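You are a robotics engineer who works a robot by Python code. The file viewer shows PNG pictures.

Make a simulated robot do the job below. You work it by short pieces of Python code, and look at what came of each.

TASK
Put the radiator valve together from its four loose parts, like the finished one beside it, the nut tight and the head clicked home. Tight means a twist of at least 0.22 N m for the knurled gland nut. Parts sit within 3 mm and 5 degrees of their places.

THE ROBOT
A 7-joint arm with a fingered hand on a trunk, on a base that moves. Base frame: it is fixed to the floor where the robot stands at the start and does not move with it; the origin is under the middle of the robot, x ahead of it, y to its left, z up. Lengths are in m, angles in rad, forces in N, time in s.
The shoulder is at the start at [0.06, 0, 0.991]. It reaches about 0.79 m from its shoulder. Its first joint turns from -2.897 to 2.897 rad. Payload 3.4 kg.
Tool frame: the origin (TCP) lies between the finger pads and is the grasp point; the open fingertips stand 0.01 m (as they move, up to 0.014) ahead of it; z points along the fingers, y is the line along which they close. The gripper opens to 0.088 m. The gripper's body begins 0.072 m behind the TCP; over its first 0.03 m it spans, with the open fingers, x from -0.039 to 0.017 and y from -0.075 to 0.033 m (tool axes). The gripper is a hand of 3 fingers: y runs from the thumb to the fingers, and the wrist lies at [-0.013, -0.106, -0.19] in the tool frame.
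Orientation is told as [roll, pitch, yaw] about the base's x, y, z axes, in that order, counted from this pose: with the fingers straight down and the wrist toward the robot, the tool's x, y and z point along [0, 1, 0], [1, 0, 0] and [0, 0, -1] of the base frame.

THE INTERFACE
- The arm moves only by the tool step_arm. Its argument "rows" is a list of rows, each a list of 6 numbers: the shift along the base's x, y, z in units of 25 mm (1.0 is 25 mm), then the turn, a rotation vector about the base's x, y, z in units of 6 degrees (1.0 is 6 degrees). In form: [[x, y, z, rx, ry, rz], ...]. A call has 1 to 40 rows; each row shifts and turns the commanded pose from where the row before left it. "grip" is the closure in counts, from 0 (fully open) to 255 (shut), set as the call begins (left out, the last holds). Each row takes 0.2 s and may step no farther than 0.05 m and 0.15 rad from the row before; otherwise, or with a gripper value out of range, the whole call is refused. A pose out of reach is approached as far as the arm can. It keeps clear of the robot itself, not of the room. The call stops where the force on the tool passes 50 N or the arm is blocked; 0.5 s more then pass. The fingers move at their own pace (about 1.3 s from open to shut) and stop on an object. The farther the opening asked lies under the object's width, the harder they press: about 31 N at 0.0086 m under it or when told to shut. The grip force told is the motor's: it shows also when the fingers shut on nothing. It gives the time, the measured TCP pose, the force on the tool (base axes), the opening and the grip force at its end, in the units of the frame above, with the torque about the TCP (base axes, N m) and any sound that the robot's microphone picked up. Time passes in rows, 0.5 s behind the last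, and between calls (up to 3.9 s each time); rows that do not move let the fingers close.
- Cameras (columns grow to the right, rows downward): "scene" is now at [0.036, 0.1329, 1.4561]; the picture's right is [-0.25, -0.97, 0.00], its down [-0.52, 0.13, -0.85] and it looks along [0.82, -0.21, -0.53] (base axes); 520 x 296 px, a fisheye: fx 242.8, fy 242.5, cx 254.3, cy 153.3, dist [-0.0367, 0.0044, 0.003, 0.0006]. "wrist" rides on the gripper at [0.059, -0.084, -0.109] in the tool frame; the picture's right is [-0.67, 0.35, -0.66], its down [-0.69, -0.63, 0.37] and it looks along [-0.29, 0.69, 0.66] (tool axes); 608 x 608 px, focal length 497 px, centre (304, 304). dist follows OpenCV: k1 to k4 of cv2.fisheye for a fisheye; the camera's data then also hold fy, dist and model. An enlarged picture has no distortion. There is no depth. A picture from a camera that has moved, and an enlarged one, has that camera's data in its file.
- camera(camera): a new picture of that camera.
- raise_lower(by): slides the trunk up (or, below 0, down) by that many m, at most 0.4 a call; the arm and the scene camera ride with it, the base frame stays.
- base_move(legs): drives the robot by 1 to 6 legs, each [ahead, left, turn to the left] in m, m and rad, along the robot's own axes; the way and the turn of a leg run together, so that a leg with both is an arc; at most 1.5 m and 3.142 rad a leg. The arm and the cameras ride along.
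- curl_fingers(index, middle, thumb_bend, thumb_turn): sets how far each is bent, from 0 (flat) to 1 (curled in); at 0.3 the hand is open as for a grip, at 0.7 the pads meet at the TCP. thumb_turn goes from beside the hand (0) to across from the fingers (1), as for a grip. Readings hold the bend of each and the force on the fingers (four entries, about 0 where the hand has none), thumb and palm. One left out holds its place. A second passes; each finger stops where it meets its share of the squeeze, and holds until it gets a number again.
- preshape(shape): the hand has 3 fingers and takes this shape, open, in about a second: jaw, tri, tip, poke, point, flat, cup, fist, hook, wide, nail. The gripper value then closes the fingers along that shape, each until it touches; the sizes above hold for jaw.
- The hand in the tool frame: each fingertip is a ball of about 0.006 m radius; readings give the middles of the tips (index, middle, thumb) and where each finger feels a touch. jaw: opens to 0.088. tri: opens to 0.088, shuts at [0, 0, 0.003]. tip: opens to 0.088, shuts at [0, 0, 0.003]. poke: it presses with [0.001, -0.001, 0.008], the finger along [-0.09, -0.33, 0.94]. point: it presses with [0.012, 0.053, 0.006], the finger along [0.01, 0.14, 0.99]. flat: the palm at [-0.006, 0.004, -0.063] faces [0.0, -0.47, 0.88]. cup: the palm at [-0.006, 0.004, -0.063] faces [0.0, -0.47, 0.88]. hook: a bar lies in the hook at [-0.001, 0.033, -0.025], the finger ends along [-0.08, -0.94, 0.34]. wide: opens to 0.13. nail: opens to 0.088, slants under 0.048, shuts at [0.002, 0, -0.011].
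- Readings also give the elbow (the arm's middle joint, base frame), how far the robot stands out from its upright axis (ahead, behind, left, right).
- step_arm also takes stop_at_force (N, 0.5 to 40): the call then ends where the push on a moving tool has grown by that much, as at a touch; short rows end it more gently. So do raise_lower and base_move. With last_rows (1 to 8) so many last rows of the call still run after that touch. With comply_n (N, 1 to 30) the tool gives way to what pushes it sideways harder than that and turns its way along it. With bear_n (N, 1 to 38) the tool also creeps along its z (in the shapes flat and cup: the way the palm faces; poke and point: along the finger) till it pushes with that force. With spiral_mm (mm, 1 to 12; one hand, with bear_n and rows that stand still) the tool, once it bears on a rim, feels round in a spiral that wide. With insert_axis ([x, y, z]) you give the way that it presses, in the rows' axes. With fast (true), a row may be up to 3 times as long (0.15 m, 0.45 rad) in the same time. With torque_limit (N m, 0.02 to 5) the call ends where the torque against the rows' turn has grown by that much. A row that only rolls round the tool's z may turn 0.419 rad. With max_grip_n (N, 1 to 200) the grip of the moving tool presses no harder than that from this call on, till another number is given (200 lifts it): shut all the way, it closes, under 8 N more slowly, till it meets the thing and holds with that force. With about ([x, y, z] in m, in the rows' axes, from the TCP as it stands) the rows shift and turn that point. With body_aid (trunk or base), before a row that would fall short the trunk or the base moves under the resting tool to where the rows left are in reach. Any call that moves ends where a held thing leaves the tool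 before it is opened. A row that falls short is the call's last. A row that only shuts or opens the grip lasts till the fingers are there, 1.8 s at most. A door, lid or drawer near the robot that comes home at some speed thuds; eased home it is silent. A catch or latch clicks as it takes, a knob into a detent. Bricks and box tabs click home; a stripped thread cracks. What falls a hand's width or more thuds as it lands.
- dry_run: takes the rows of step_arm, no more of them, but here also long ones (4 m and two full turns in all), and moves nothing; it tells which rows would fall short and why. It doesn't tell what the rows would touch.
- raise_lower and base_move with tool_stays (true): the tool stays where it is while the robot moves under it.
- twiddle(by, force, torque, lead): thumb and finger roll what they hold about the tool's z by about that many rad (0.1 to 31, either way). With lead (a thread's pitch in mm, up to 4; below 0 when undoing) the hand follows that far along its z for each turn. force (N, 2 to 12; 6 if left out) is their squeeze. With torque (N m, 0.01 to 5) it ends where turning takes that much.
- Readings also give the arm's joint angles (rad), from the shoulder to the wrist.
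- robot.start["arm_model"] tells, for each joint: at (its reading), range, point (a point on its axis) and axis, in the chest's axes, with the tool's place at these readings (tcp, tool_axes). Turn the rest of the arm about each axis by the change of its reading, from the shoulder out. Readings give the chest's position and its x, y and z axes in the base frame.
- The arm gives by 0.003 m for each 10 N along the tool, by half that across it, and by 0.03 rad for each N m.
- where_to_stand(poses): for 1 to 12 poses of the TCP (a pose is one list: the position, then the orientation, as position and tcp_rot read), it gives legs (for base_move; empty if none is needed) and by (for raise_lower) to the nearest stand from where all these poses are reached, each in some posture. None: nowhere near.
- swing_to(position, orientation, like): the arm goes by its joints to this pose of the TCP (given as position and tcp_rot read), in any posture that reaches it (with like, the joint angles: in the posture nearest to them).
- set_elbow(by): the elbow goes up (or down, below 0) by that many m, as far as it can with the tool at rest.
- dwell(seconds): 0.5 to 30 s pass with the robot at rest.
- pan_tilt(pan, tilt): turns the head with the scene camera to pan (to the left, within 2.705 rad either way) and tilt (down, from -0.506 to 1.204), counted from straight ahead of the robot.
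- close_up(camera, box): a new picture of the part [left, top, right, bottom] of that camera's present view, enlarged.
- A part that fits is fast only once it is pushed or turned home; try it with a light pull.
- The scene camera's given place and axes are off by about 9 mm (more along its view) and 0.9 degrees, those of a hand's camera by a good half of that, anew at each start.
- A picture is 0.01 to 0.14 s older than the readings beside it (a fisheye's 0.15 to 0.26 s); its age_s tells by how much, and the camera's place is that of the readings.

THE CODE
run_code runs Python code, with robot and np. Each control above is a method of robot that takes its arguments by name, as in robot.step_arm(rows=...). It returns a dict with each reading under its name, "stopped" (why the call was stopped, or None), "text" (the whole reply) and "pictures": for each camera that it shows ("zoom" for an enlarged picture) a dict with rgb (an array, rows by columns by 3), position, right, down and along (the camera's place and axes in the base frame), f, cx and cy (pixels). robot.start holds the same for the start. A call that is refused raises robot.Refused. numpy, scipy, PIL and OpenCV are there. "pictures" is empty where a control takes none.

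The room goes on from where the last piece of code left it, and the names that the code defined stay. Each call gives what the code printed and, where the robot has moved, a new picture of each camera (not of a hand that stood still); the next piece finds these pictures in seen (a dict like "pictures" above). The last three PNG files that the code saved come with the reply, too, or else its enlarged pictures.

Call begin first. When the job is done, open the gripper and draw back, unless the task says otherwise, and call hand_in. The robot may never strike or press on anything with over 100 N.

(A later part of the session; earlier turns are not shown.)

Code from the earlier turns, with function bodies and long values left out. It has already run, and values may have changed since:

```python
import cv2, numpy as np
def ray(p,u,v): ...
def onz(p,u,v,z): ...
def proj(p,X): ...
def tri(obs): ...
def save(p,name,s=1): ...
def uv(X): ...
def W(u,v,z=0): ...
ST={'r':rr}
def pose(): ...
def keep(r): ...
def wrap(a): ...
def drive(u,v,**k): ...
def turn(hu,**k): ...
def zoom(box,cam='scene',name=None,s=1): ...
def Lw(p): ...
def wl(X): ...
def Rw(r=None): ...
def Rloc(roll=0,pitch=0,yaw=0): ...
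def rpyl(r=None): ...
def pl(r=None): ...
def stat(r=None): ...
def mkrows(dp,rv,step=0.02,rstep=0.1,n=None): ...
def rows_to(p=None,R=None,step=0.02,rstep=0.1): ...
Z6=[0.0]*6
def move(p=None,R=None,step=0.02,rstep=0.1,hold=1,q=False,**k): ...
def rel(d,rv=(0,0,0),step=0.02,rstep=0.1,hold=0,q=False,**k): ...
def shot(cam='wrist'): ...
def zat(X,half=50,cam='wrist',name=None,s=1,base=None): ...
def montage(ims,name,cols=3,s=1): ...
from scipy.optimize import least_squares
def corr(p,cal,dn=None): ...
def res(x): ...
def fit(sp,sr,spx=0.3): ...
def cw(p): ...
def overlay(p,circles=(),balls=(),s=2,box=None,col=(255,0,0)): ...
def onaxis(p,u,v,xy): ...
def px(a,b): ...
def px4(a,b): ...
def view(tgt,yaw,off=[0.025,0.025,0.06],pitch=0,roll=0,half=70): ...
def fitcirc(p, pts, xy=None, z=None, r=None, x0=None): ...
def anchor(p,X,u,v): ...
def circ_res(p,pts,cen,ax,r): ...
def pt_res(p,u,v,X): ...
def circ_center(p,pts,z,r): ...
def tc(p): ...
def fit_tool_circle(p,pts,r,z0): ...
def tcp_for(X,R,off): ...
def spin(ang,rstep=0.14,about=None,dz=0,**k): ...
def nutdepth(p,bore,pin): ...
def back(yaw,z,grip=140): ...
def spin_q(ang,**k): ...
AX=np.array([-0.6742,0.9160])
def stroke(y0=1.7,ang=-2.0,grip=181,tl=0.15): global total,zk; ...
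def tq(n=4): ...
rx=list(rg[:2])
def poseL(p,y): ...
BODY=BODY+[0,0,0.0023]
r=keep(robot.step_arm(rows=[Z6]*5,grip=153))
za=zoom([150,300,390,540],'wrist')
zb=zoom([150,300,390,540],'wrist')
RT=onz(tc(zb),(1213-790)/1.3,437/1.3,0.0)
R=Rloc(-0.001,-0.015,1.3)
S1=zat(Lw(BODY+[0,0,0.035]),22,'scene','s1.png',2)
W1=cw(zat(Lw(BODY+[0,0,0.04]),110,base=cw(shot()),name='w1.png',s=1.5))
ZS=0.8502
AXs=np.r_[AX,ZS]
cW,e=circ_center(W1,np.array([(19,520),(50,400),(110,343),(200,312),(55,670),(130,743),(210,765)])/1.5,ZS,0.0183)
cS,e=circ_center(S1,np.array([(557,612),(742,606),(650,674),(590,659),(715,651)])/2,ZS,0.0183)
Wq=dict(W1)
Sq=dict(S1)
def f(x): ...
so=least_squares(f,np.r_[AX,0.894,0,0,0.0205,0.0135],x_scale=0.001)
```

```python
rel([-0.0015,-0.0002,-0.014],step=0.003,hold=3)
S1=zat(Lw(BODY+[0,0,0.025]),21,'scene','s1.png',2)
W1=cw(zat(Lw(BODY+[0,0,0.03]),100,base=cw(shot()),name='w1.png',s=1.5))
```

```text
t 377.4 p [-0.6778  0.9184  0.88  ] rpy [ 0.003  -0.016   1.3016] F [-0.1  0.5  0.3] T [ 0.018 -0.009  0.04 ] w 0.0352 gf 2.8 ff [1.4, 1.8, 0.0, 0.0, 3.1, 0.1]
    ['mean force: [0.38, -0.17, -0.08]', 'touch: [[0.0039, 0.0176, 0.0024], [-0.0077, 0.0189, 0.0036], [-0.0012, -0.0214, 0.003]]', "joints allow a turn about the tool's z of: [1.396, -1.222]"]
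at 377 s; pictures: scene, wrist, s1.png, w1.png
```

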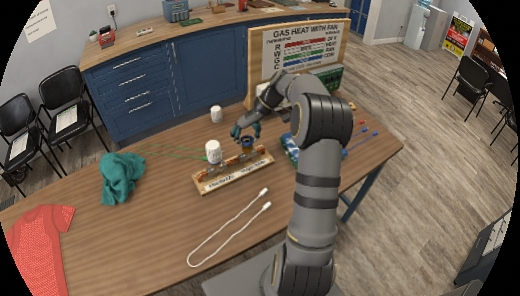

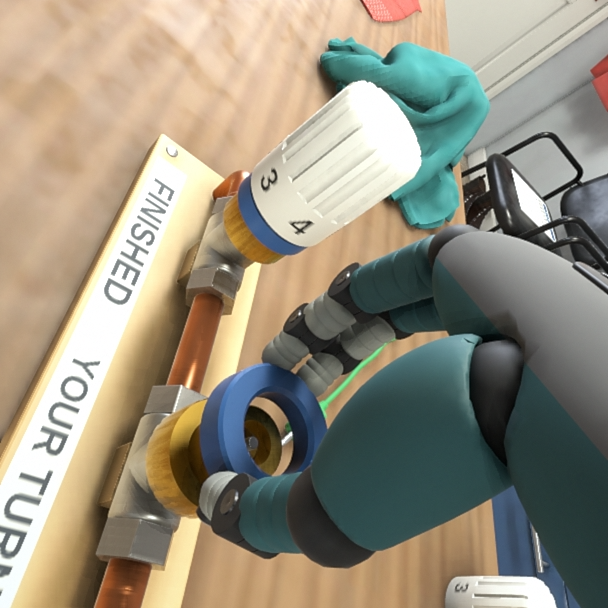

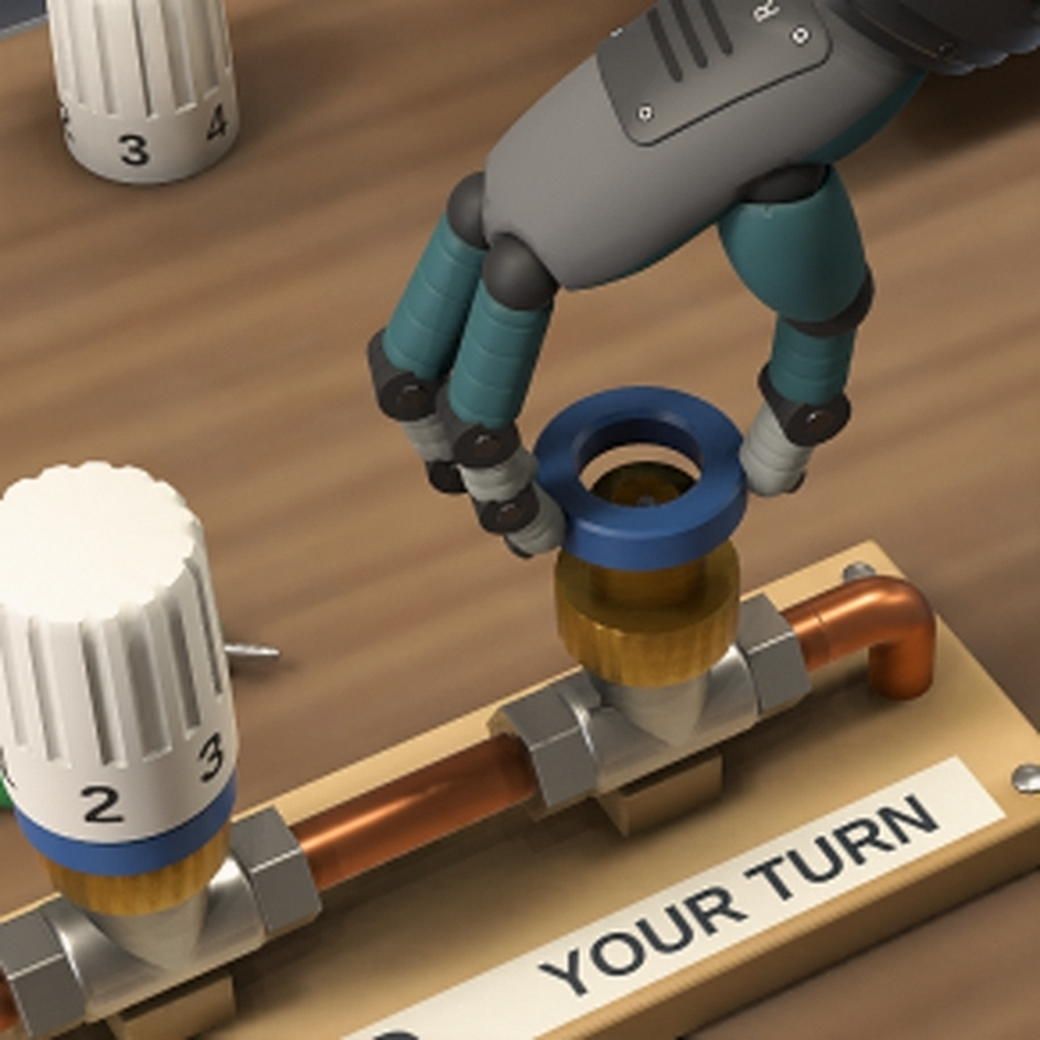

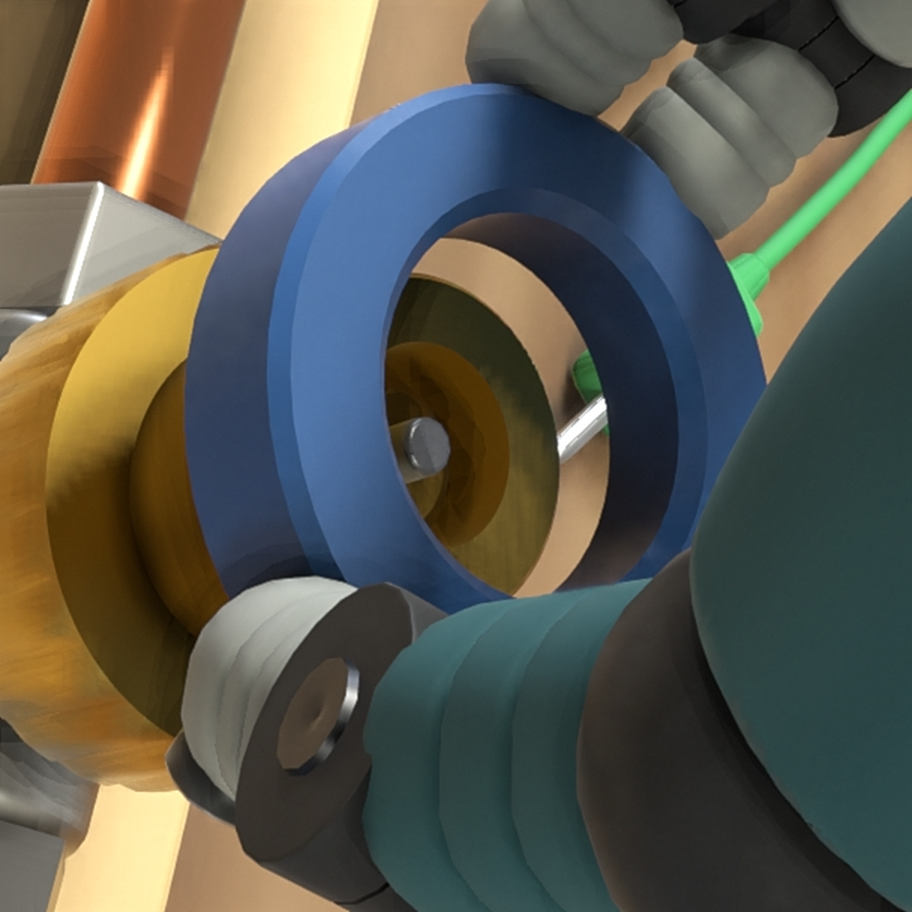

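```python
PIN=np.r_[AX,0.868]
Sq,o1=anchor(S1,Lw(PIN),646.5/2,500.5/2);Wq,o2=anchor(W1,Lw(PIN),429/1.5,446/1.5)
cw_=fit_tool_circle(W1,np.array([(383,370),(420,243),(515,187),(640,250),(708,425),(685,545),(425,520)])/1.5,0.0135,0.0);print(cw_)
u_,v_=proj(tc(W1),cw_[0]);print(u_*1.5,v_*1.5)
X,e=tri([(Sq,640.5/2,464/2),(Wq,u_,v_)]);print(wl(X)-PIN,e)
off=wl(X)-PIN
rel([-off[0],-off[1],0],hold=2)
rel([0,0,-0.010],step=0.001,stop_at_force=1.5)
S1=zat(Lw(BODY+[0,0,0.025]),21,'scene','s1.png',2)
W1=cw(zat(Lw(BODY+[0,0,0.03]),100,base=cw(shot()),name='w1.png',s=1.5))
```

```text
(array([-0.0041, -0.0013,  0.    ]), array([-0.04,  0.07,  0.15, -0.18, -0.1 ,  0.21, -0.12]))
554.865764587809 395.34488162224346
[0.0003 0.0012 0.0115] [0.0006080789332511201, 0.0006080789332508053]
t 378.6 p [-0.6782  0.9169  0.8792] rpy [ 0.005  -0.016   1.3016] F [ 0.6 -0.1  0.2] T [0.   0.   0.01] w 0.0361 gf 3.4 ff [1.0, 2.1, 0.0, 0.0, 3.0, 0.0]
    ['mean force: [-0.13, 0.07, -0.03]', 'touch: [[0.0038, 0.018, 0.0032], [-0.0079, 0.0207, 0.004], [-0.0015, -0.0209, 0.0028]]', "joints allow a turn about the tool's z of: [1.396, -1.222]"]
t 381.2 p [-0.6778  0.9176  0.8702] rpy [ 0.005  -0.016   1.3016] F [ 0.5 -0.1 -0.1] T [0.001 0.045 0.03 ] w 0.0364 gf 3.4 ff [1.1, 2.1, 0.1, 0.0, 3.2, 0.1]
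    ['touch: [[0.0038, 0.0189, 0.0036], [-0.0091, 0.0202, 0.0024], [-0.0016, -0.0211, 0.0033]]', "joints allow a turn about the tool's z of: [1.396, -1.571]"]
at 381 s; pictures: scene, wrist, s1.png, w1.png
```

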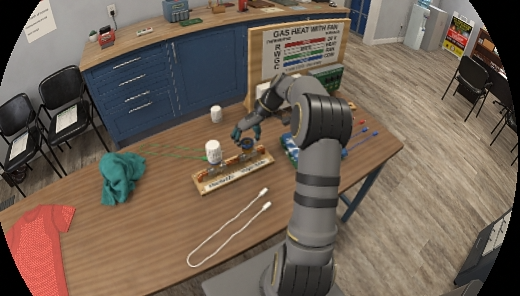

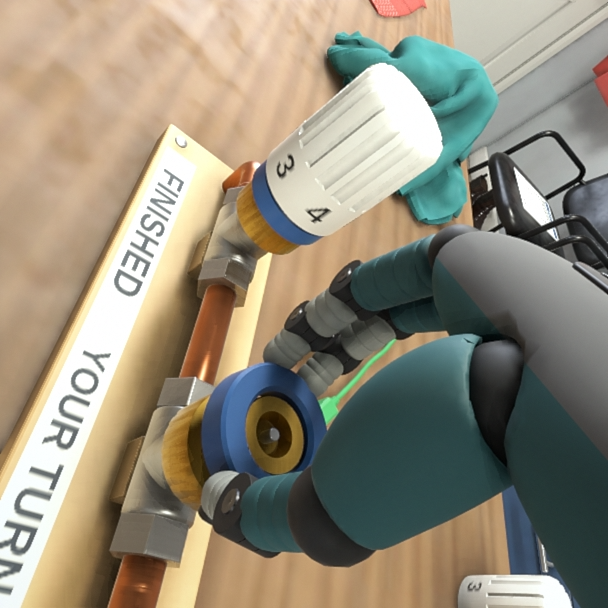

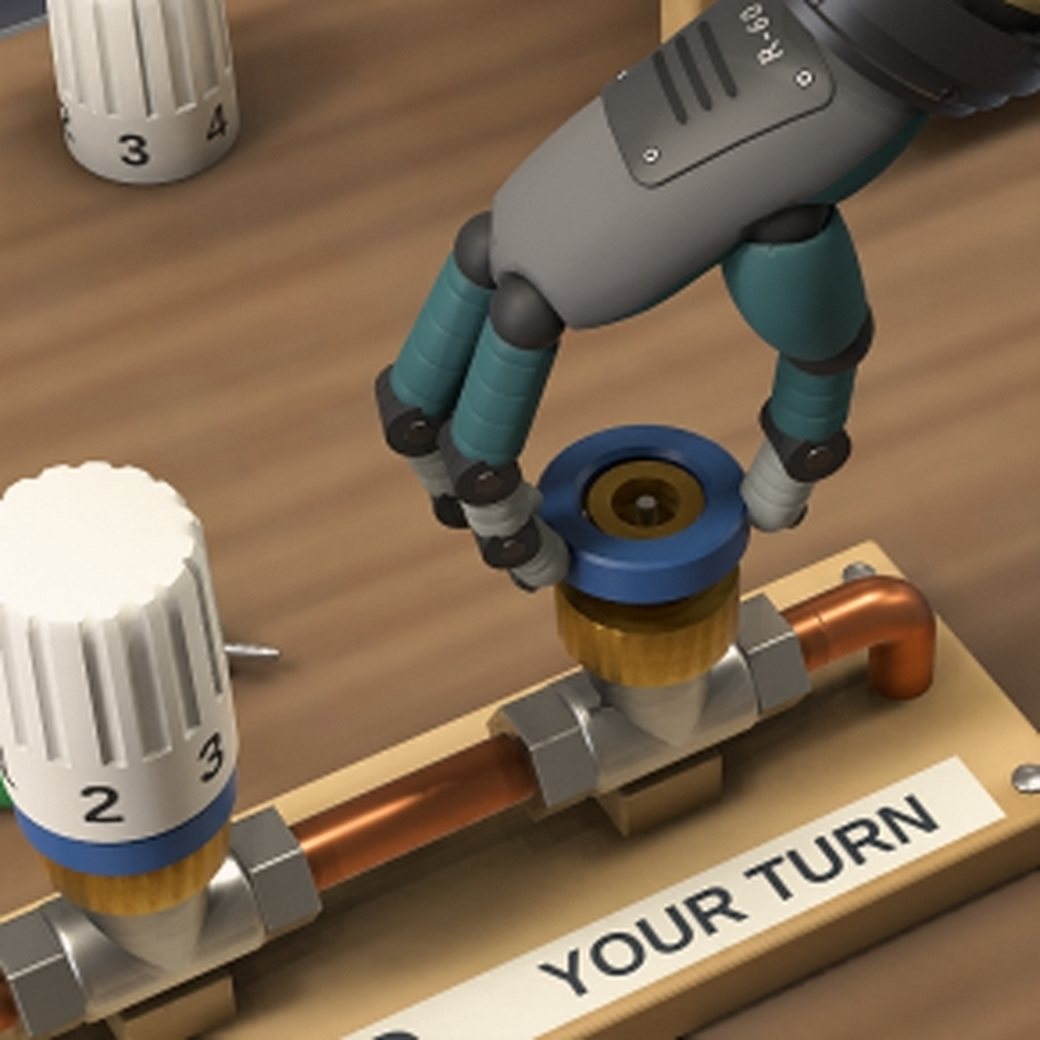

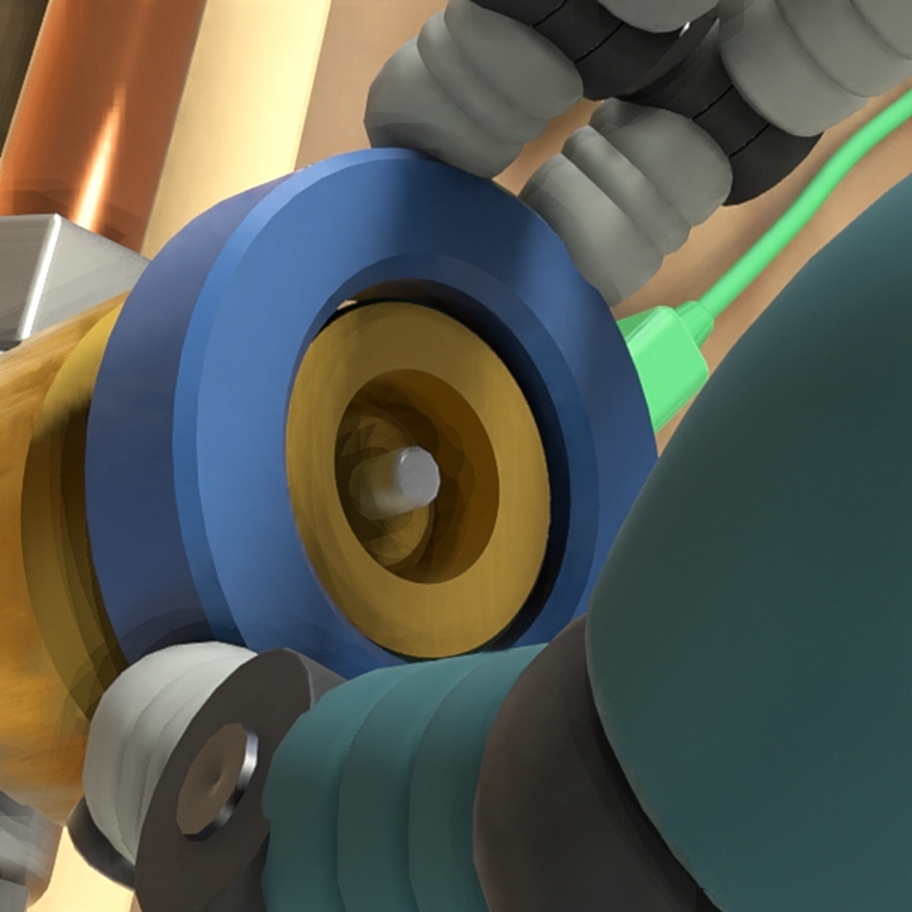

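```python
rel([0,0,-0.0115],step=0.001,stop_at_force=1.5)
r=keep(robot.step_arm(rows=[Z6]*5,grip=90));stat()
rel([0,0,0.04],step=0.006,hold=2)
S1=zat(Lw(BODY+[0,0.05,0.02]),27,'scene','s1.png',2)
W1=cw(zat(Lw(BODY+[0,0,0.015]),100,base=cw(shot()),name='w1.png',s=1.5))
```

```text
t 384.0 p [-0.6781  0.9172  0.8578] rpy [ 0.003  -0.016   1.3016] F [ 0.6 -0.2 -0.2] T [ 0.022 -0.023  0.01 ] w 0.036 gf 3.1 ff [1.4, 2.1, 0.1, 0.1, 3.2, 0.1]
    ['touch: [[0.0038, 0.0186, 0.0028], [-0.0089, 0.0194, 0.0038], [-0.0009, -0.0202, 0.0037]]', "joints allow a turn about the tool's z of: [1.396, -1.571]"]
t 386.0 p [-0.6782  0.9172  0.8575] rpy [ 0.003  -0.016   1.3016] F [-0.3  0.6  0.7] T [-0.009  0.005  0.   ] w 0.0591 gf 0.0 ff [0.0, 0.0, 0.1, 0.1, 0.0, 0.0]
    ['mean force: [0.07, 0.14, 0.01]', "joints allow a turn about the tool's z of: [1.396, -1.571]"]
t 388.0 p [-0.6784  0.9184  0.8978] rpy [ 0.003  -0.016   1.3016] F [-0.5 -0.7  0.5] T [-0.04  0.01  0.03] w 0.0591 gf 0.1 ff [0.0, 0.0, 0.0, 0.1, 0.1, 0.0]
    ['mean force: [0.08, 0.19, 0.29]', "joints allow a turn about the tool's z of: [1.396, -1.047]"]
at 388 s; pictures: scene, wrist, s1.png, w1.png
```

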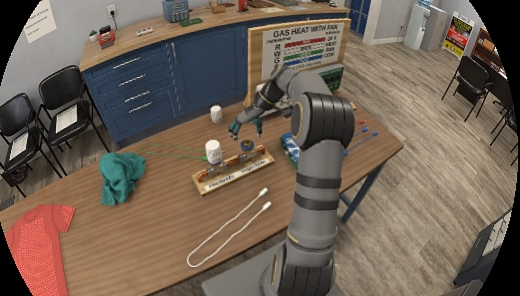

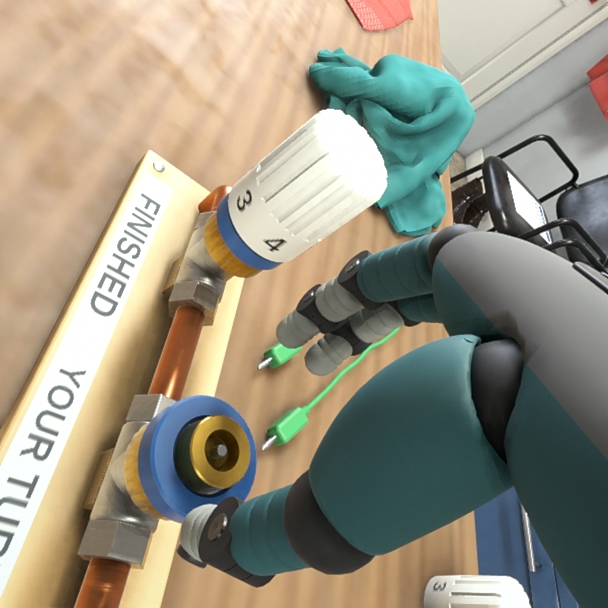

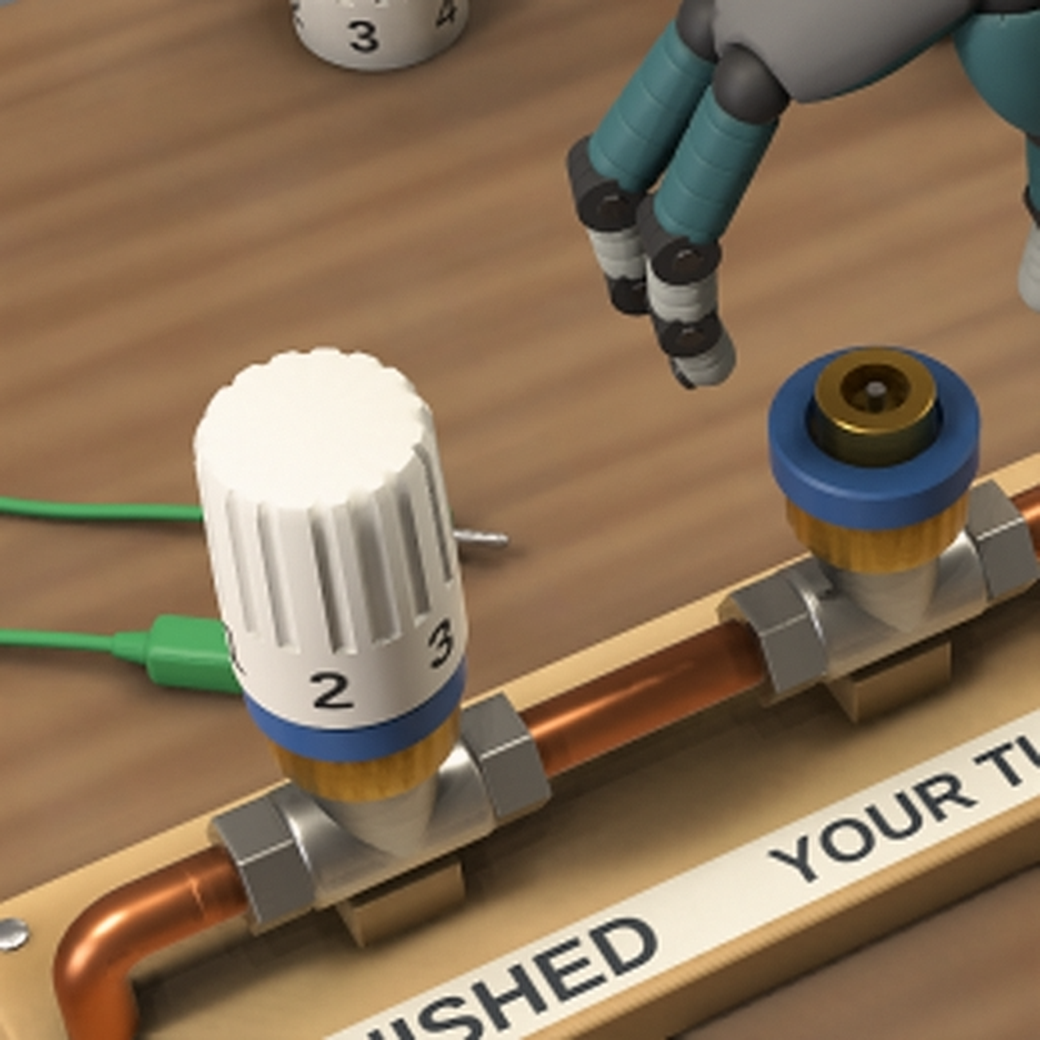

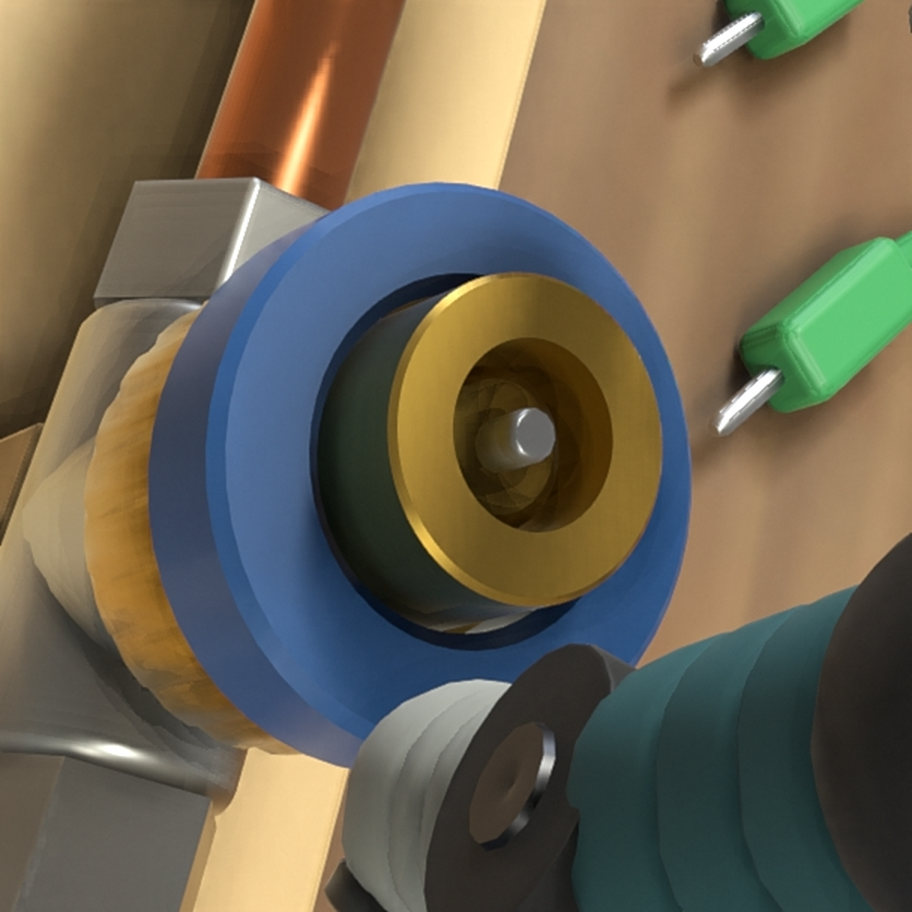

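```python
move([-0.66,0.93,0.98],Rloc(0,0,0.3),q=True)
print(robot.where_to_stand(poses=[poseL([-0.385,0.905,0.80],0.0),poseL([-0.385,0.905,0.88],0.0)])['text'])
print(robot.where_to_stand(poses=[poseL([-0.385,0.905,0.80],-0.3),poseL([-0.385,0.905,0.88],-0.3)])['text'])
hs=zat(Lw([-0.385,0.905,0.79]),22,'scene','s1.png',2)
hw=cw(zat(Lw([-0.385,0.905,0.79]),60,base=cw(shot()),name='w1.png',s=1.5))
keep(robot.pan_tilt(pan=-1.2,tilt=1.2))
p=shot('scene');save(p,'down.png',2)
```

```text
legs: [[0.225, 0.0, 0.0]]
by: 0.1
legs: [[0.225, 0.0, 0.0]]
by: 0.1
at 392 s; pictures: scene, wrist, s1.png, w1.png, down.png
```

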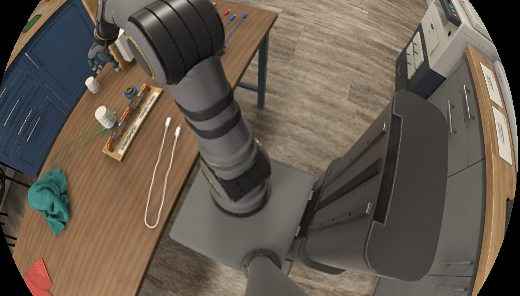

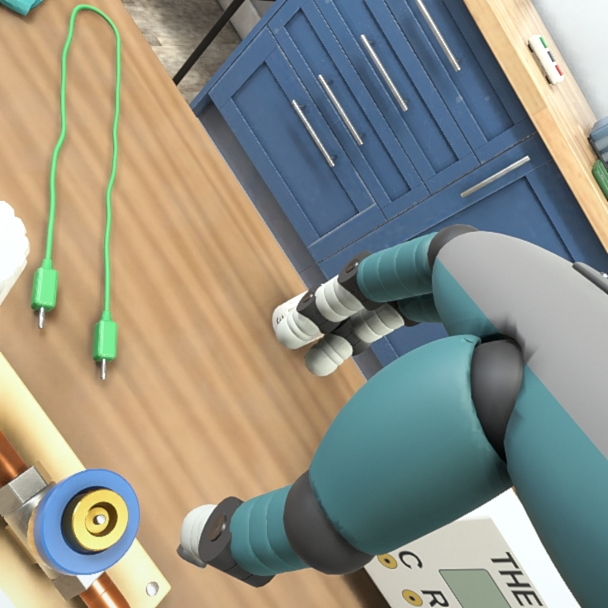

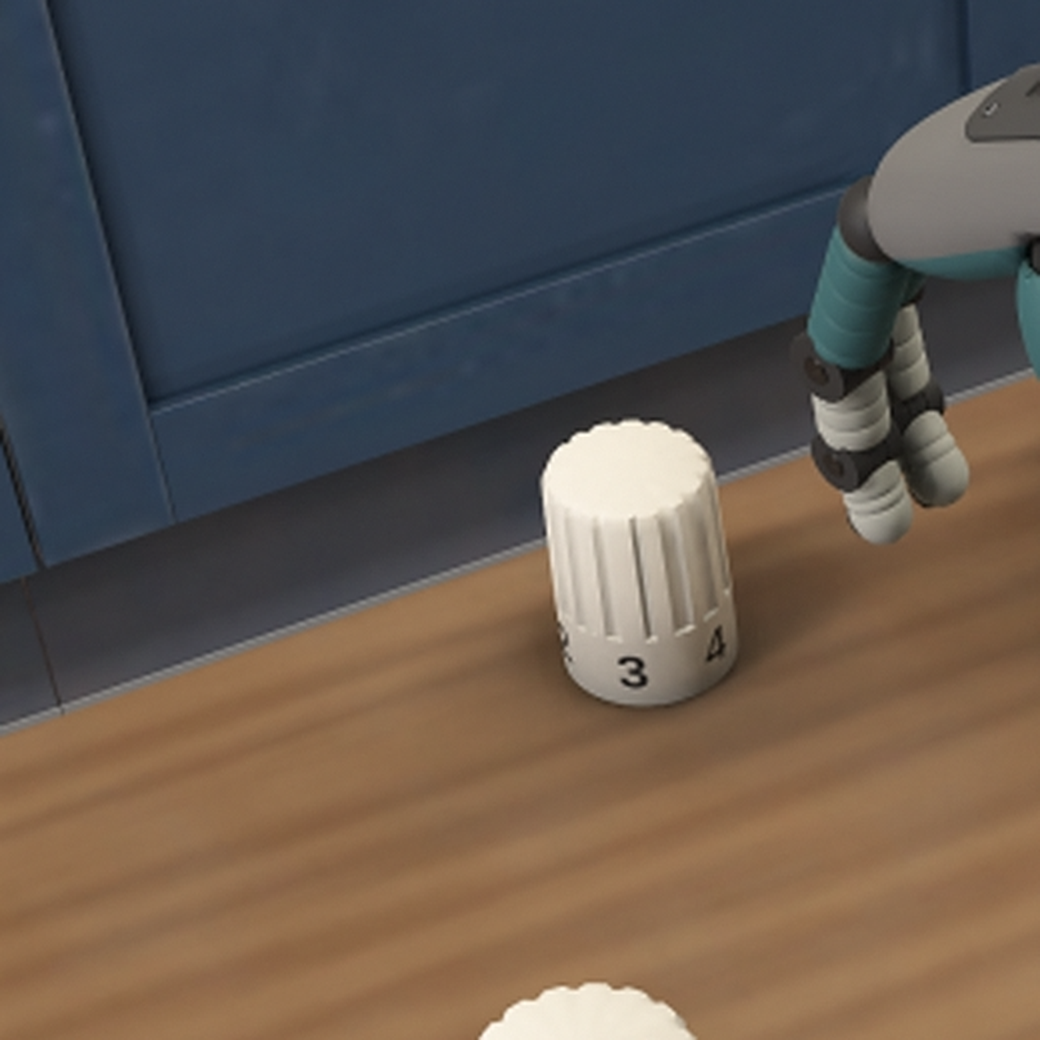

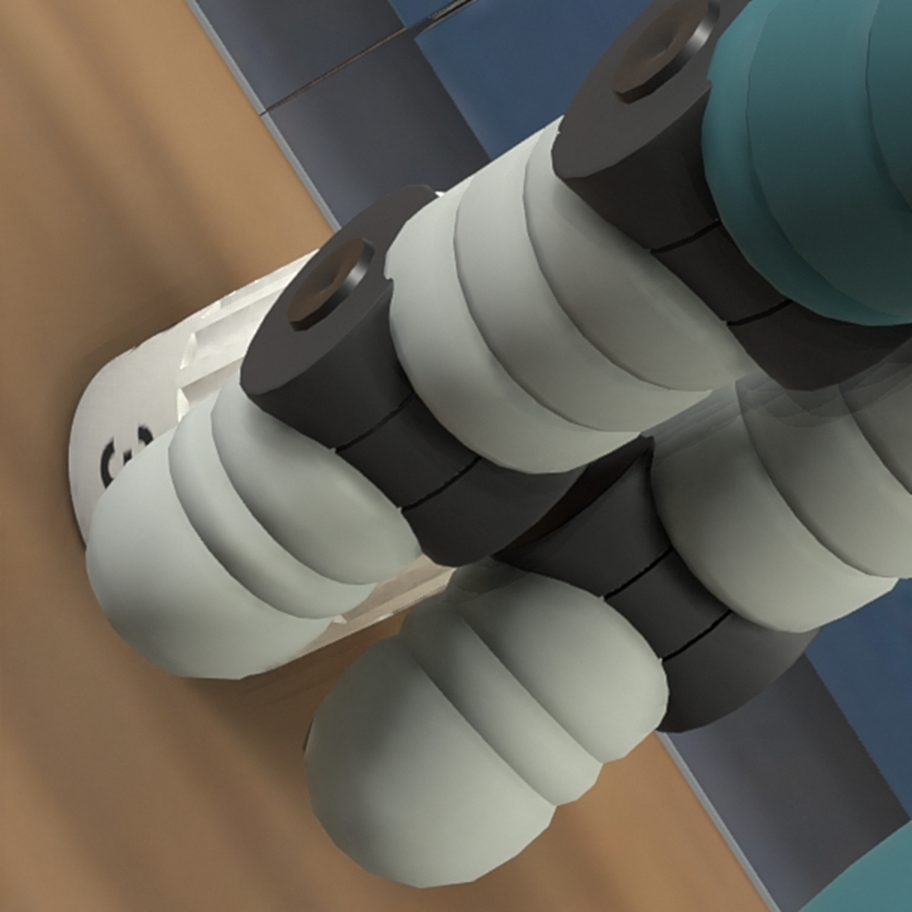

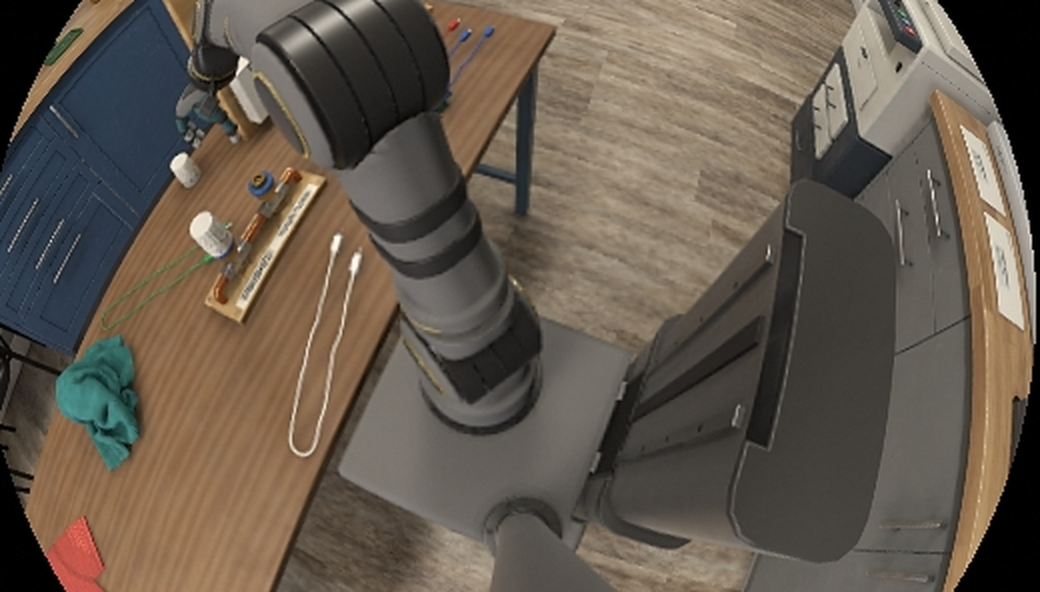

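```python
x,y,h=pose();print('base',wl([x,y,0]))
for zz in (0.82,0.837,0.85):
    print(zz,[wl(onz(p,u/2,v/2,zz)) for u,v in [(338,472),(400,338),(632,352),(490,545)]])
print('edge',[wl(onz(p,u/2,v/2,0.76)) for u,v in [(556,28),(470,175),(385,330),(330,440),(285,560)]])
print('valve',wl(onz(p,259/2,178/2,0.868)))
print('head',wl(onz(hs,630/2,468/2,0.822)))
```

```text
base [-1.1671  1.0331  0.    ]
0.82 [array([-1.0115,  1.21  ,  0.82  ]), array([-1.0121,  1.0202,  0.82  ]), array([-1.2934,  0.9274,  0.82  ]), array([-1.2163,  1.214 ,  0.82  ])]
0.837 [array([-1.0173,  1.2079,  0.837 ]), array([-1.0179,  1.0237,  0.837 ]), array([-1.2909,  0.9336,  0.837 ]), array([-1.216 ,  1.2117,  0.837 ])]
0.85 [array([-1.0217,  1.2063,  0.85  ]), array([-1.0223,  1.0263,  0.85  ]), array([-1.2891,  0.9383,  0.85  ]), array([-1.2159,  1.21  ,  0.85  ])]
edge [array([-0.9675,  0.261 ,  0.76  ]), array([-0.9708,  0.7158,  0.76  ]), array([-0.966 ,  1.0059,  0.76  ]), array([-0.9614,  1.182 ,  0.76  ]), array([-0.9686,  1.3752,  0.76  ])]
valve [-0.6984  0.8924  0.868 ]
head [-0.4128  0.8865  0.822 ]
at 392 s; pictures: none, as the robot has not moved
```

```python
keep(robot.pan_tilt(pan=-0.45,tilt=0.85))
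rw=rows_to([-0.84,0.70,0.93],Rloc(0,0,2.1))
print(robot.dry_run(rows=rw)['text'])
move([-0.78,0.78,0.98],Rloc(0,0,1.3))
move([-0.84,0.70,0.93],Rloc(0,0,2.1),hold=2)
PW=cw(shot());save(PW,'pw.png',1.6)
```

```text
would fall short: row 18, 19 (row 18: joint 6 at its end (1 is at the shoulder); short by 0.011 m and 0.07 rad; the last pose is in reach with the trunk moved by 0.05 m; with body_aid the robot looks for a place from which the rows are in reach)
fingertips at the last pose, as now bent (base frame): [[1.102, -0.238, 0.927], [1.095, -0.251, 0.926], [1.04, -0.205, 0.928]]
t 396.4 p [-0.7807  0.7808  0.9806] rpy [-0.001   0.007   1.2996] F [ 0.4 -0.1 -0.8] T [-0.009  0.005 -0.03 ] w 0.0591 gf 0.1 ff [0.1, 0.0, 0.0, 0.0, 0.1, 0.0]
    ["joints allow a turn about the tool's z of: [4.363, -0.524]"]
t 398.3 p [-0.8221  0.7269  0.9461] rpy [-0.002   0.007   1.8566] F [0.4 0.3 0. ] T [-0.025  0.059 -0.01 ] w 0.0591 gf 0.2 ff [0.0, 0.2, 0.0, 0.1, 0.0, 0.1]
    ['out of reach, approached as far as the arm can: row 7 (row 7: joint 6 at its end (1 is at the shoulder); short by 0.01 m and 0.07 rad)', "joints allow a turn about the tool's z of: [2.443, 0.0]"]
at 398 s; pictures: scene, wrist, pw.png
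```

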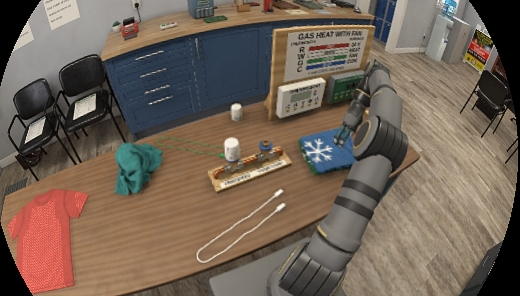

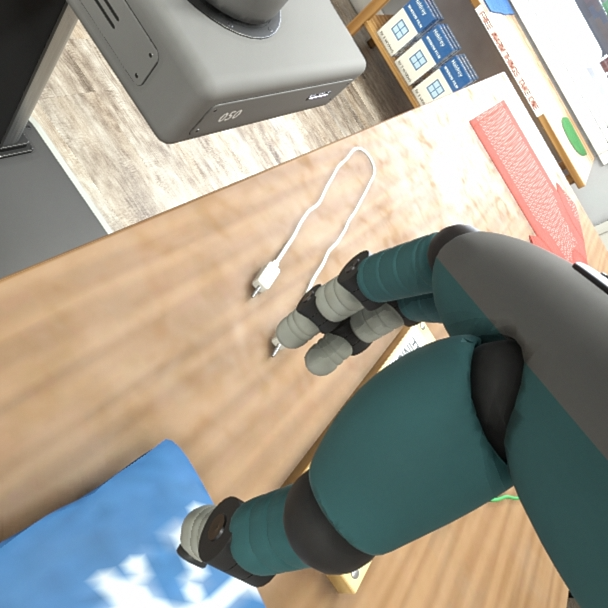

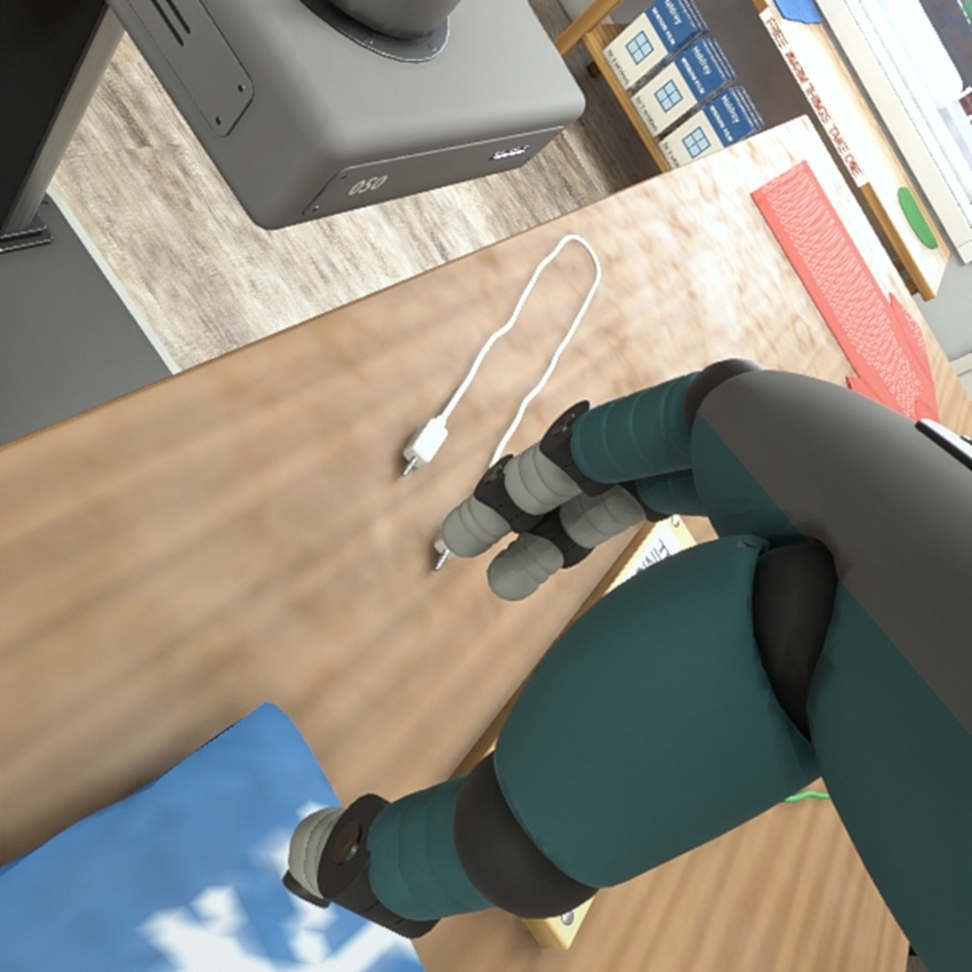

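```python
for zz in (0.82,0.835):
    c=wl(onz(PW,345/1.6,135/1.6,zz));print(c,onaxis(PW,268/1.6,230/1.6,c[:2]))
    c=wl(onz(PW,586/1.6,100/1.6,zz));print(c,onaxis(PW,520/1.6,166/1.6,c[:2]))
print('edge',[wl(onz(PW,u/1.6,v/1.6,0.76)) for u,v in [(0,446),(400,285),(680,168)]])
print('base',wl(onz(PW,178/1.6,372/1.6,0.3)),ST['r']['trunk travel left (down, up)'])
```

```text
[-1.0059  0.9625  0.82  ] (np.float64(0.7398650886605997), np.float64(0.0014266588924955377))
[-1.0117  1.244   0.82  ] (np.float64(0.7447533735913097), np.float64(0.003757857322127973))
[-0.9967  0.9422  0.835 ] (np.float64(0.7598616123612252), np.float64(0.0013377047169692842))
[-1.002   1.2062  0.835 ] (np.float64(0.7644451058957324), np.float64(0.0035235496669531363))
edge [array([-0.939 ,  0.7667,  0.76  ]), array([-0.9449,  1.0111,  0.76  ]), array([-0.9616,  1.5218,  0.76  ])]
base [-1.0714  1.1697  0.3   ] [-0.462, 0.128]
at 398 s; pictures: none, as the robot has not moved
```

```python
move([-0.75,0.90,0.98],Rloc(0,0,0.3),q=True)
keep(robot.raise_lower(by=0.10));stat();print(ST['r']['chest position'])
drive(1.167,-0.97)
drive(1.055,-0.97,stop_at_force=5)
stat();print(ST['r']['chest position'],ST['r']['joint angles'],wl(ST['r']['elbow']))
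move([-0.50,0.915,0.95],Rloc(0,0,0.0),grip=20,hold=2)
print(ST['r']['chest position'],ST['r']['joint angles'],wl(ST['r']['elbow']))
```

```text
t 403.7 p [-0.7502  0.8986  1.0798] rpy [-0.001  -0.001   0.3036] F [-0.6 -0.1 -0.2] T [ 0.028  0.031 -0.02 ] w 0.0591 gf 0.1 ff [0.0, 0.1, 0.1, 0.0, 0.0, 0.0]
[1.5186, -0.3638, 1.0883]
at [ 1.1687 -0.9662  0.    ] -3.1310000000000002
at [ 1.0571 -0.9741  0.    ] -3.128
t 407.9 p [-0.6343  0.8395  1.0805] rpy [-0.001  -0.001   0.3036] F [ 0.3  0.2 -0.3] T [ 0.018 -0.009 -0.03 ] w 0.0591 gf 0.0 ff [0.0, 0.1, 0.0, 0.1, 0.0, 0.0]
[1.3915, -0.3659, 1.0877] [1.1, -0.07, 0.466, 2.002, 0.702, 0.902, -1.283] [-0.9765  0.9753  1.3522]
t 410.6 p [-0.5007  0.9156  0.9485] rpy [ 0.002   0.003  -0.0004] F [ 0.1 -0.7  0.2] T [ 0.031 -0.028  0.   ] w 0.0796 gf 0.1 ff [0.1, 0.0, 0.0, 0.0, 0.0, 0.0]
    ['mean force: [-0.97, -0.25, -0.31]', "joints allow a turn about the tool's z of: [2.443, -1.92]"]
[1.3914, -0.3661, 1.0877] [0.415, 0.426, 0.244, 1.852, 0.115, 0.246, -0.316] [-0.865   0.9285  1.313 ]
at 411 s; pictures: scene, wrist
```

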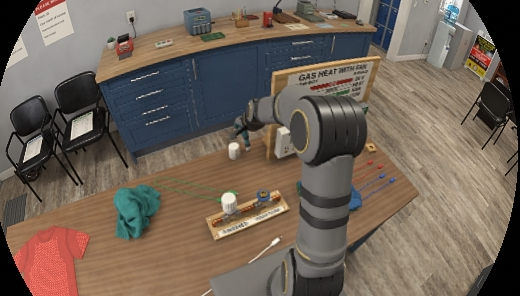

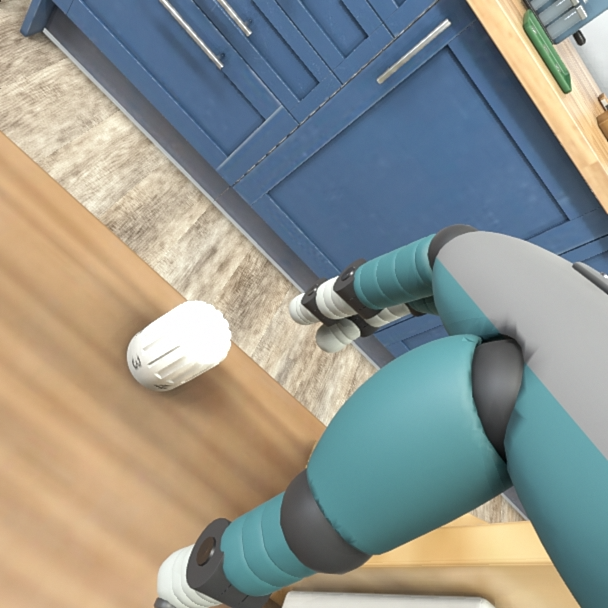

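```python
H0=cw(zoom([110,275,250,415],'wrist'))
est=wl(onz(H0,(205-110)*608/140,(328-275)*608/140,0.821));print(est)
tgt=est-[0,0,0.025]
R=Rloc(0,0,-0.4);p=est-wl(R@np.array([0.02,0.02,0.06]));print(p,robot.dry_run(rows=rows_to(p,R))['text'])
move(p,R,hold=3,stop_at_force=5)
H1=cw(zat(Lw(tgt),100,base=cw(shot())))
montage([H0['rgb'],H1['rgb']],'m.png',2,1.4)
print(ST['r']['joint angles'],wl(ST['r']['elbow']))
```

```text
[-0.3985  0.9173  0.821 ]
[-0.4247  0.9066  0.881 ] every row is in reach
fingertips at the last pose, as now bent (base frame): [[0.755, -0.609, 0.879], [0.754, -0.594, 0.878], [0.848, -0.595, 0.88]]
t 415.1 p [-0.4238  0.9073  0.8823] rpy [-0.003   0.     -0.3994] F [-0.1  0.4 -0.6] T [-0.004  0.014  0.   ] w 0.0796 gf 0.1 ff [0.0, 0.1, 0.1, 0.1, 0.0, 0.0]
    ["joints allow a turn about the tool's z of: [1.222, -1.571]"]
[-0.159, 0.833, -0.363, 1.471, 0.101, 0.265, 0.312] [-0.7829  1.0038  1.2382]
at 415 s; pictures: scene, wrist, m.png
```

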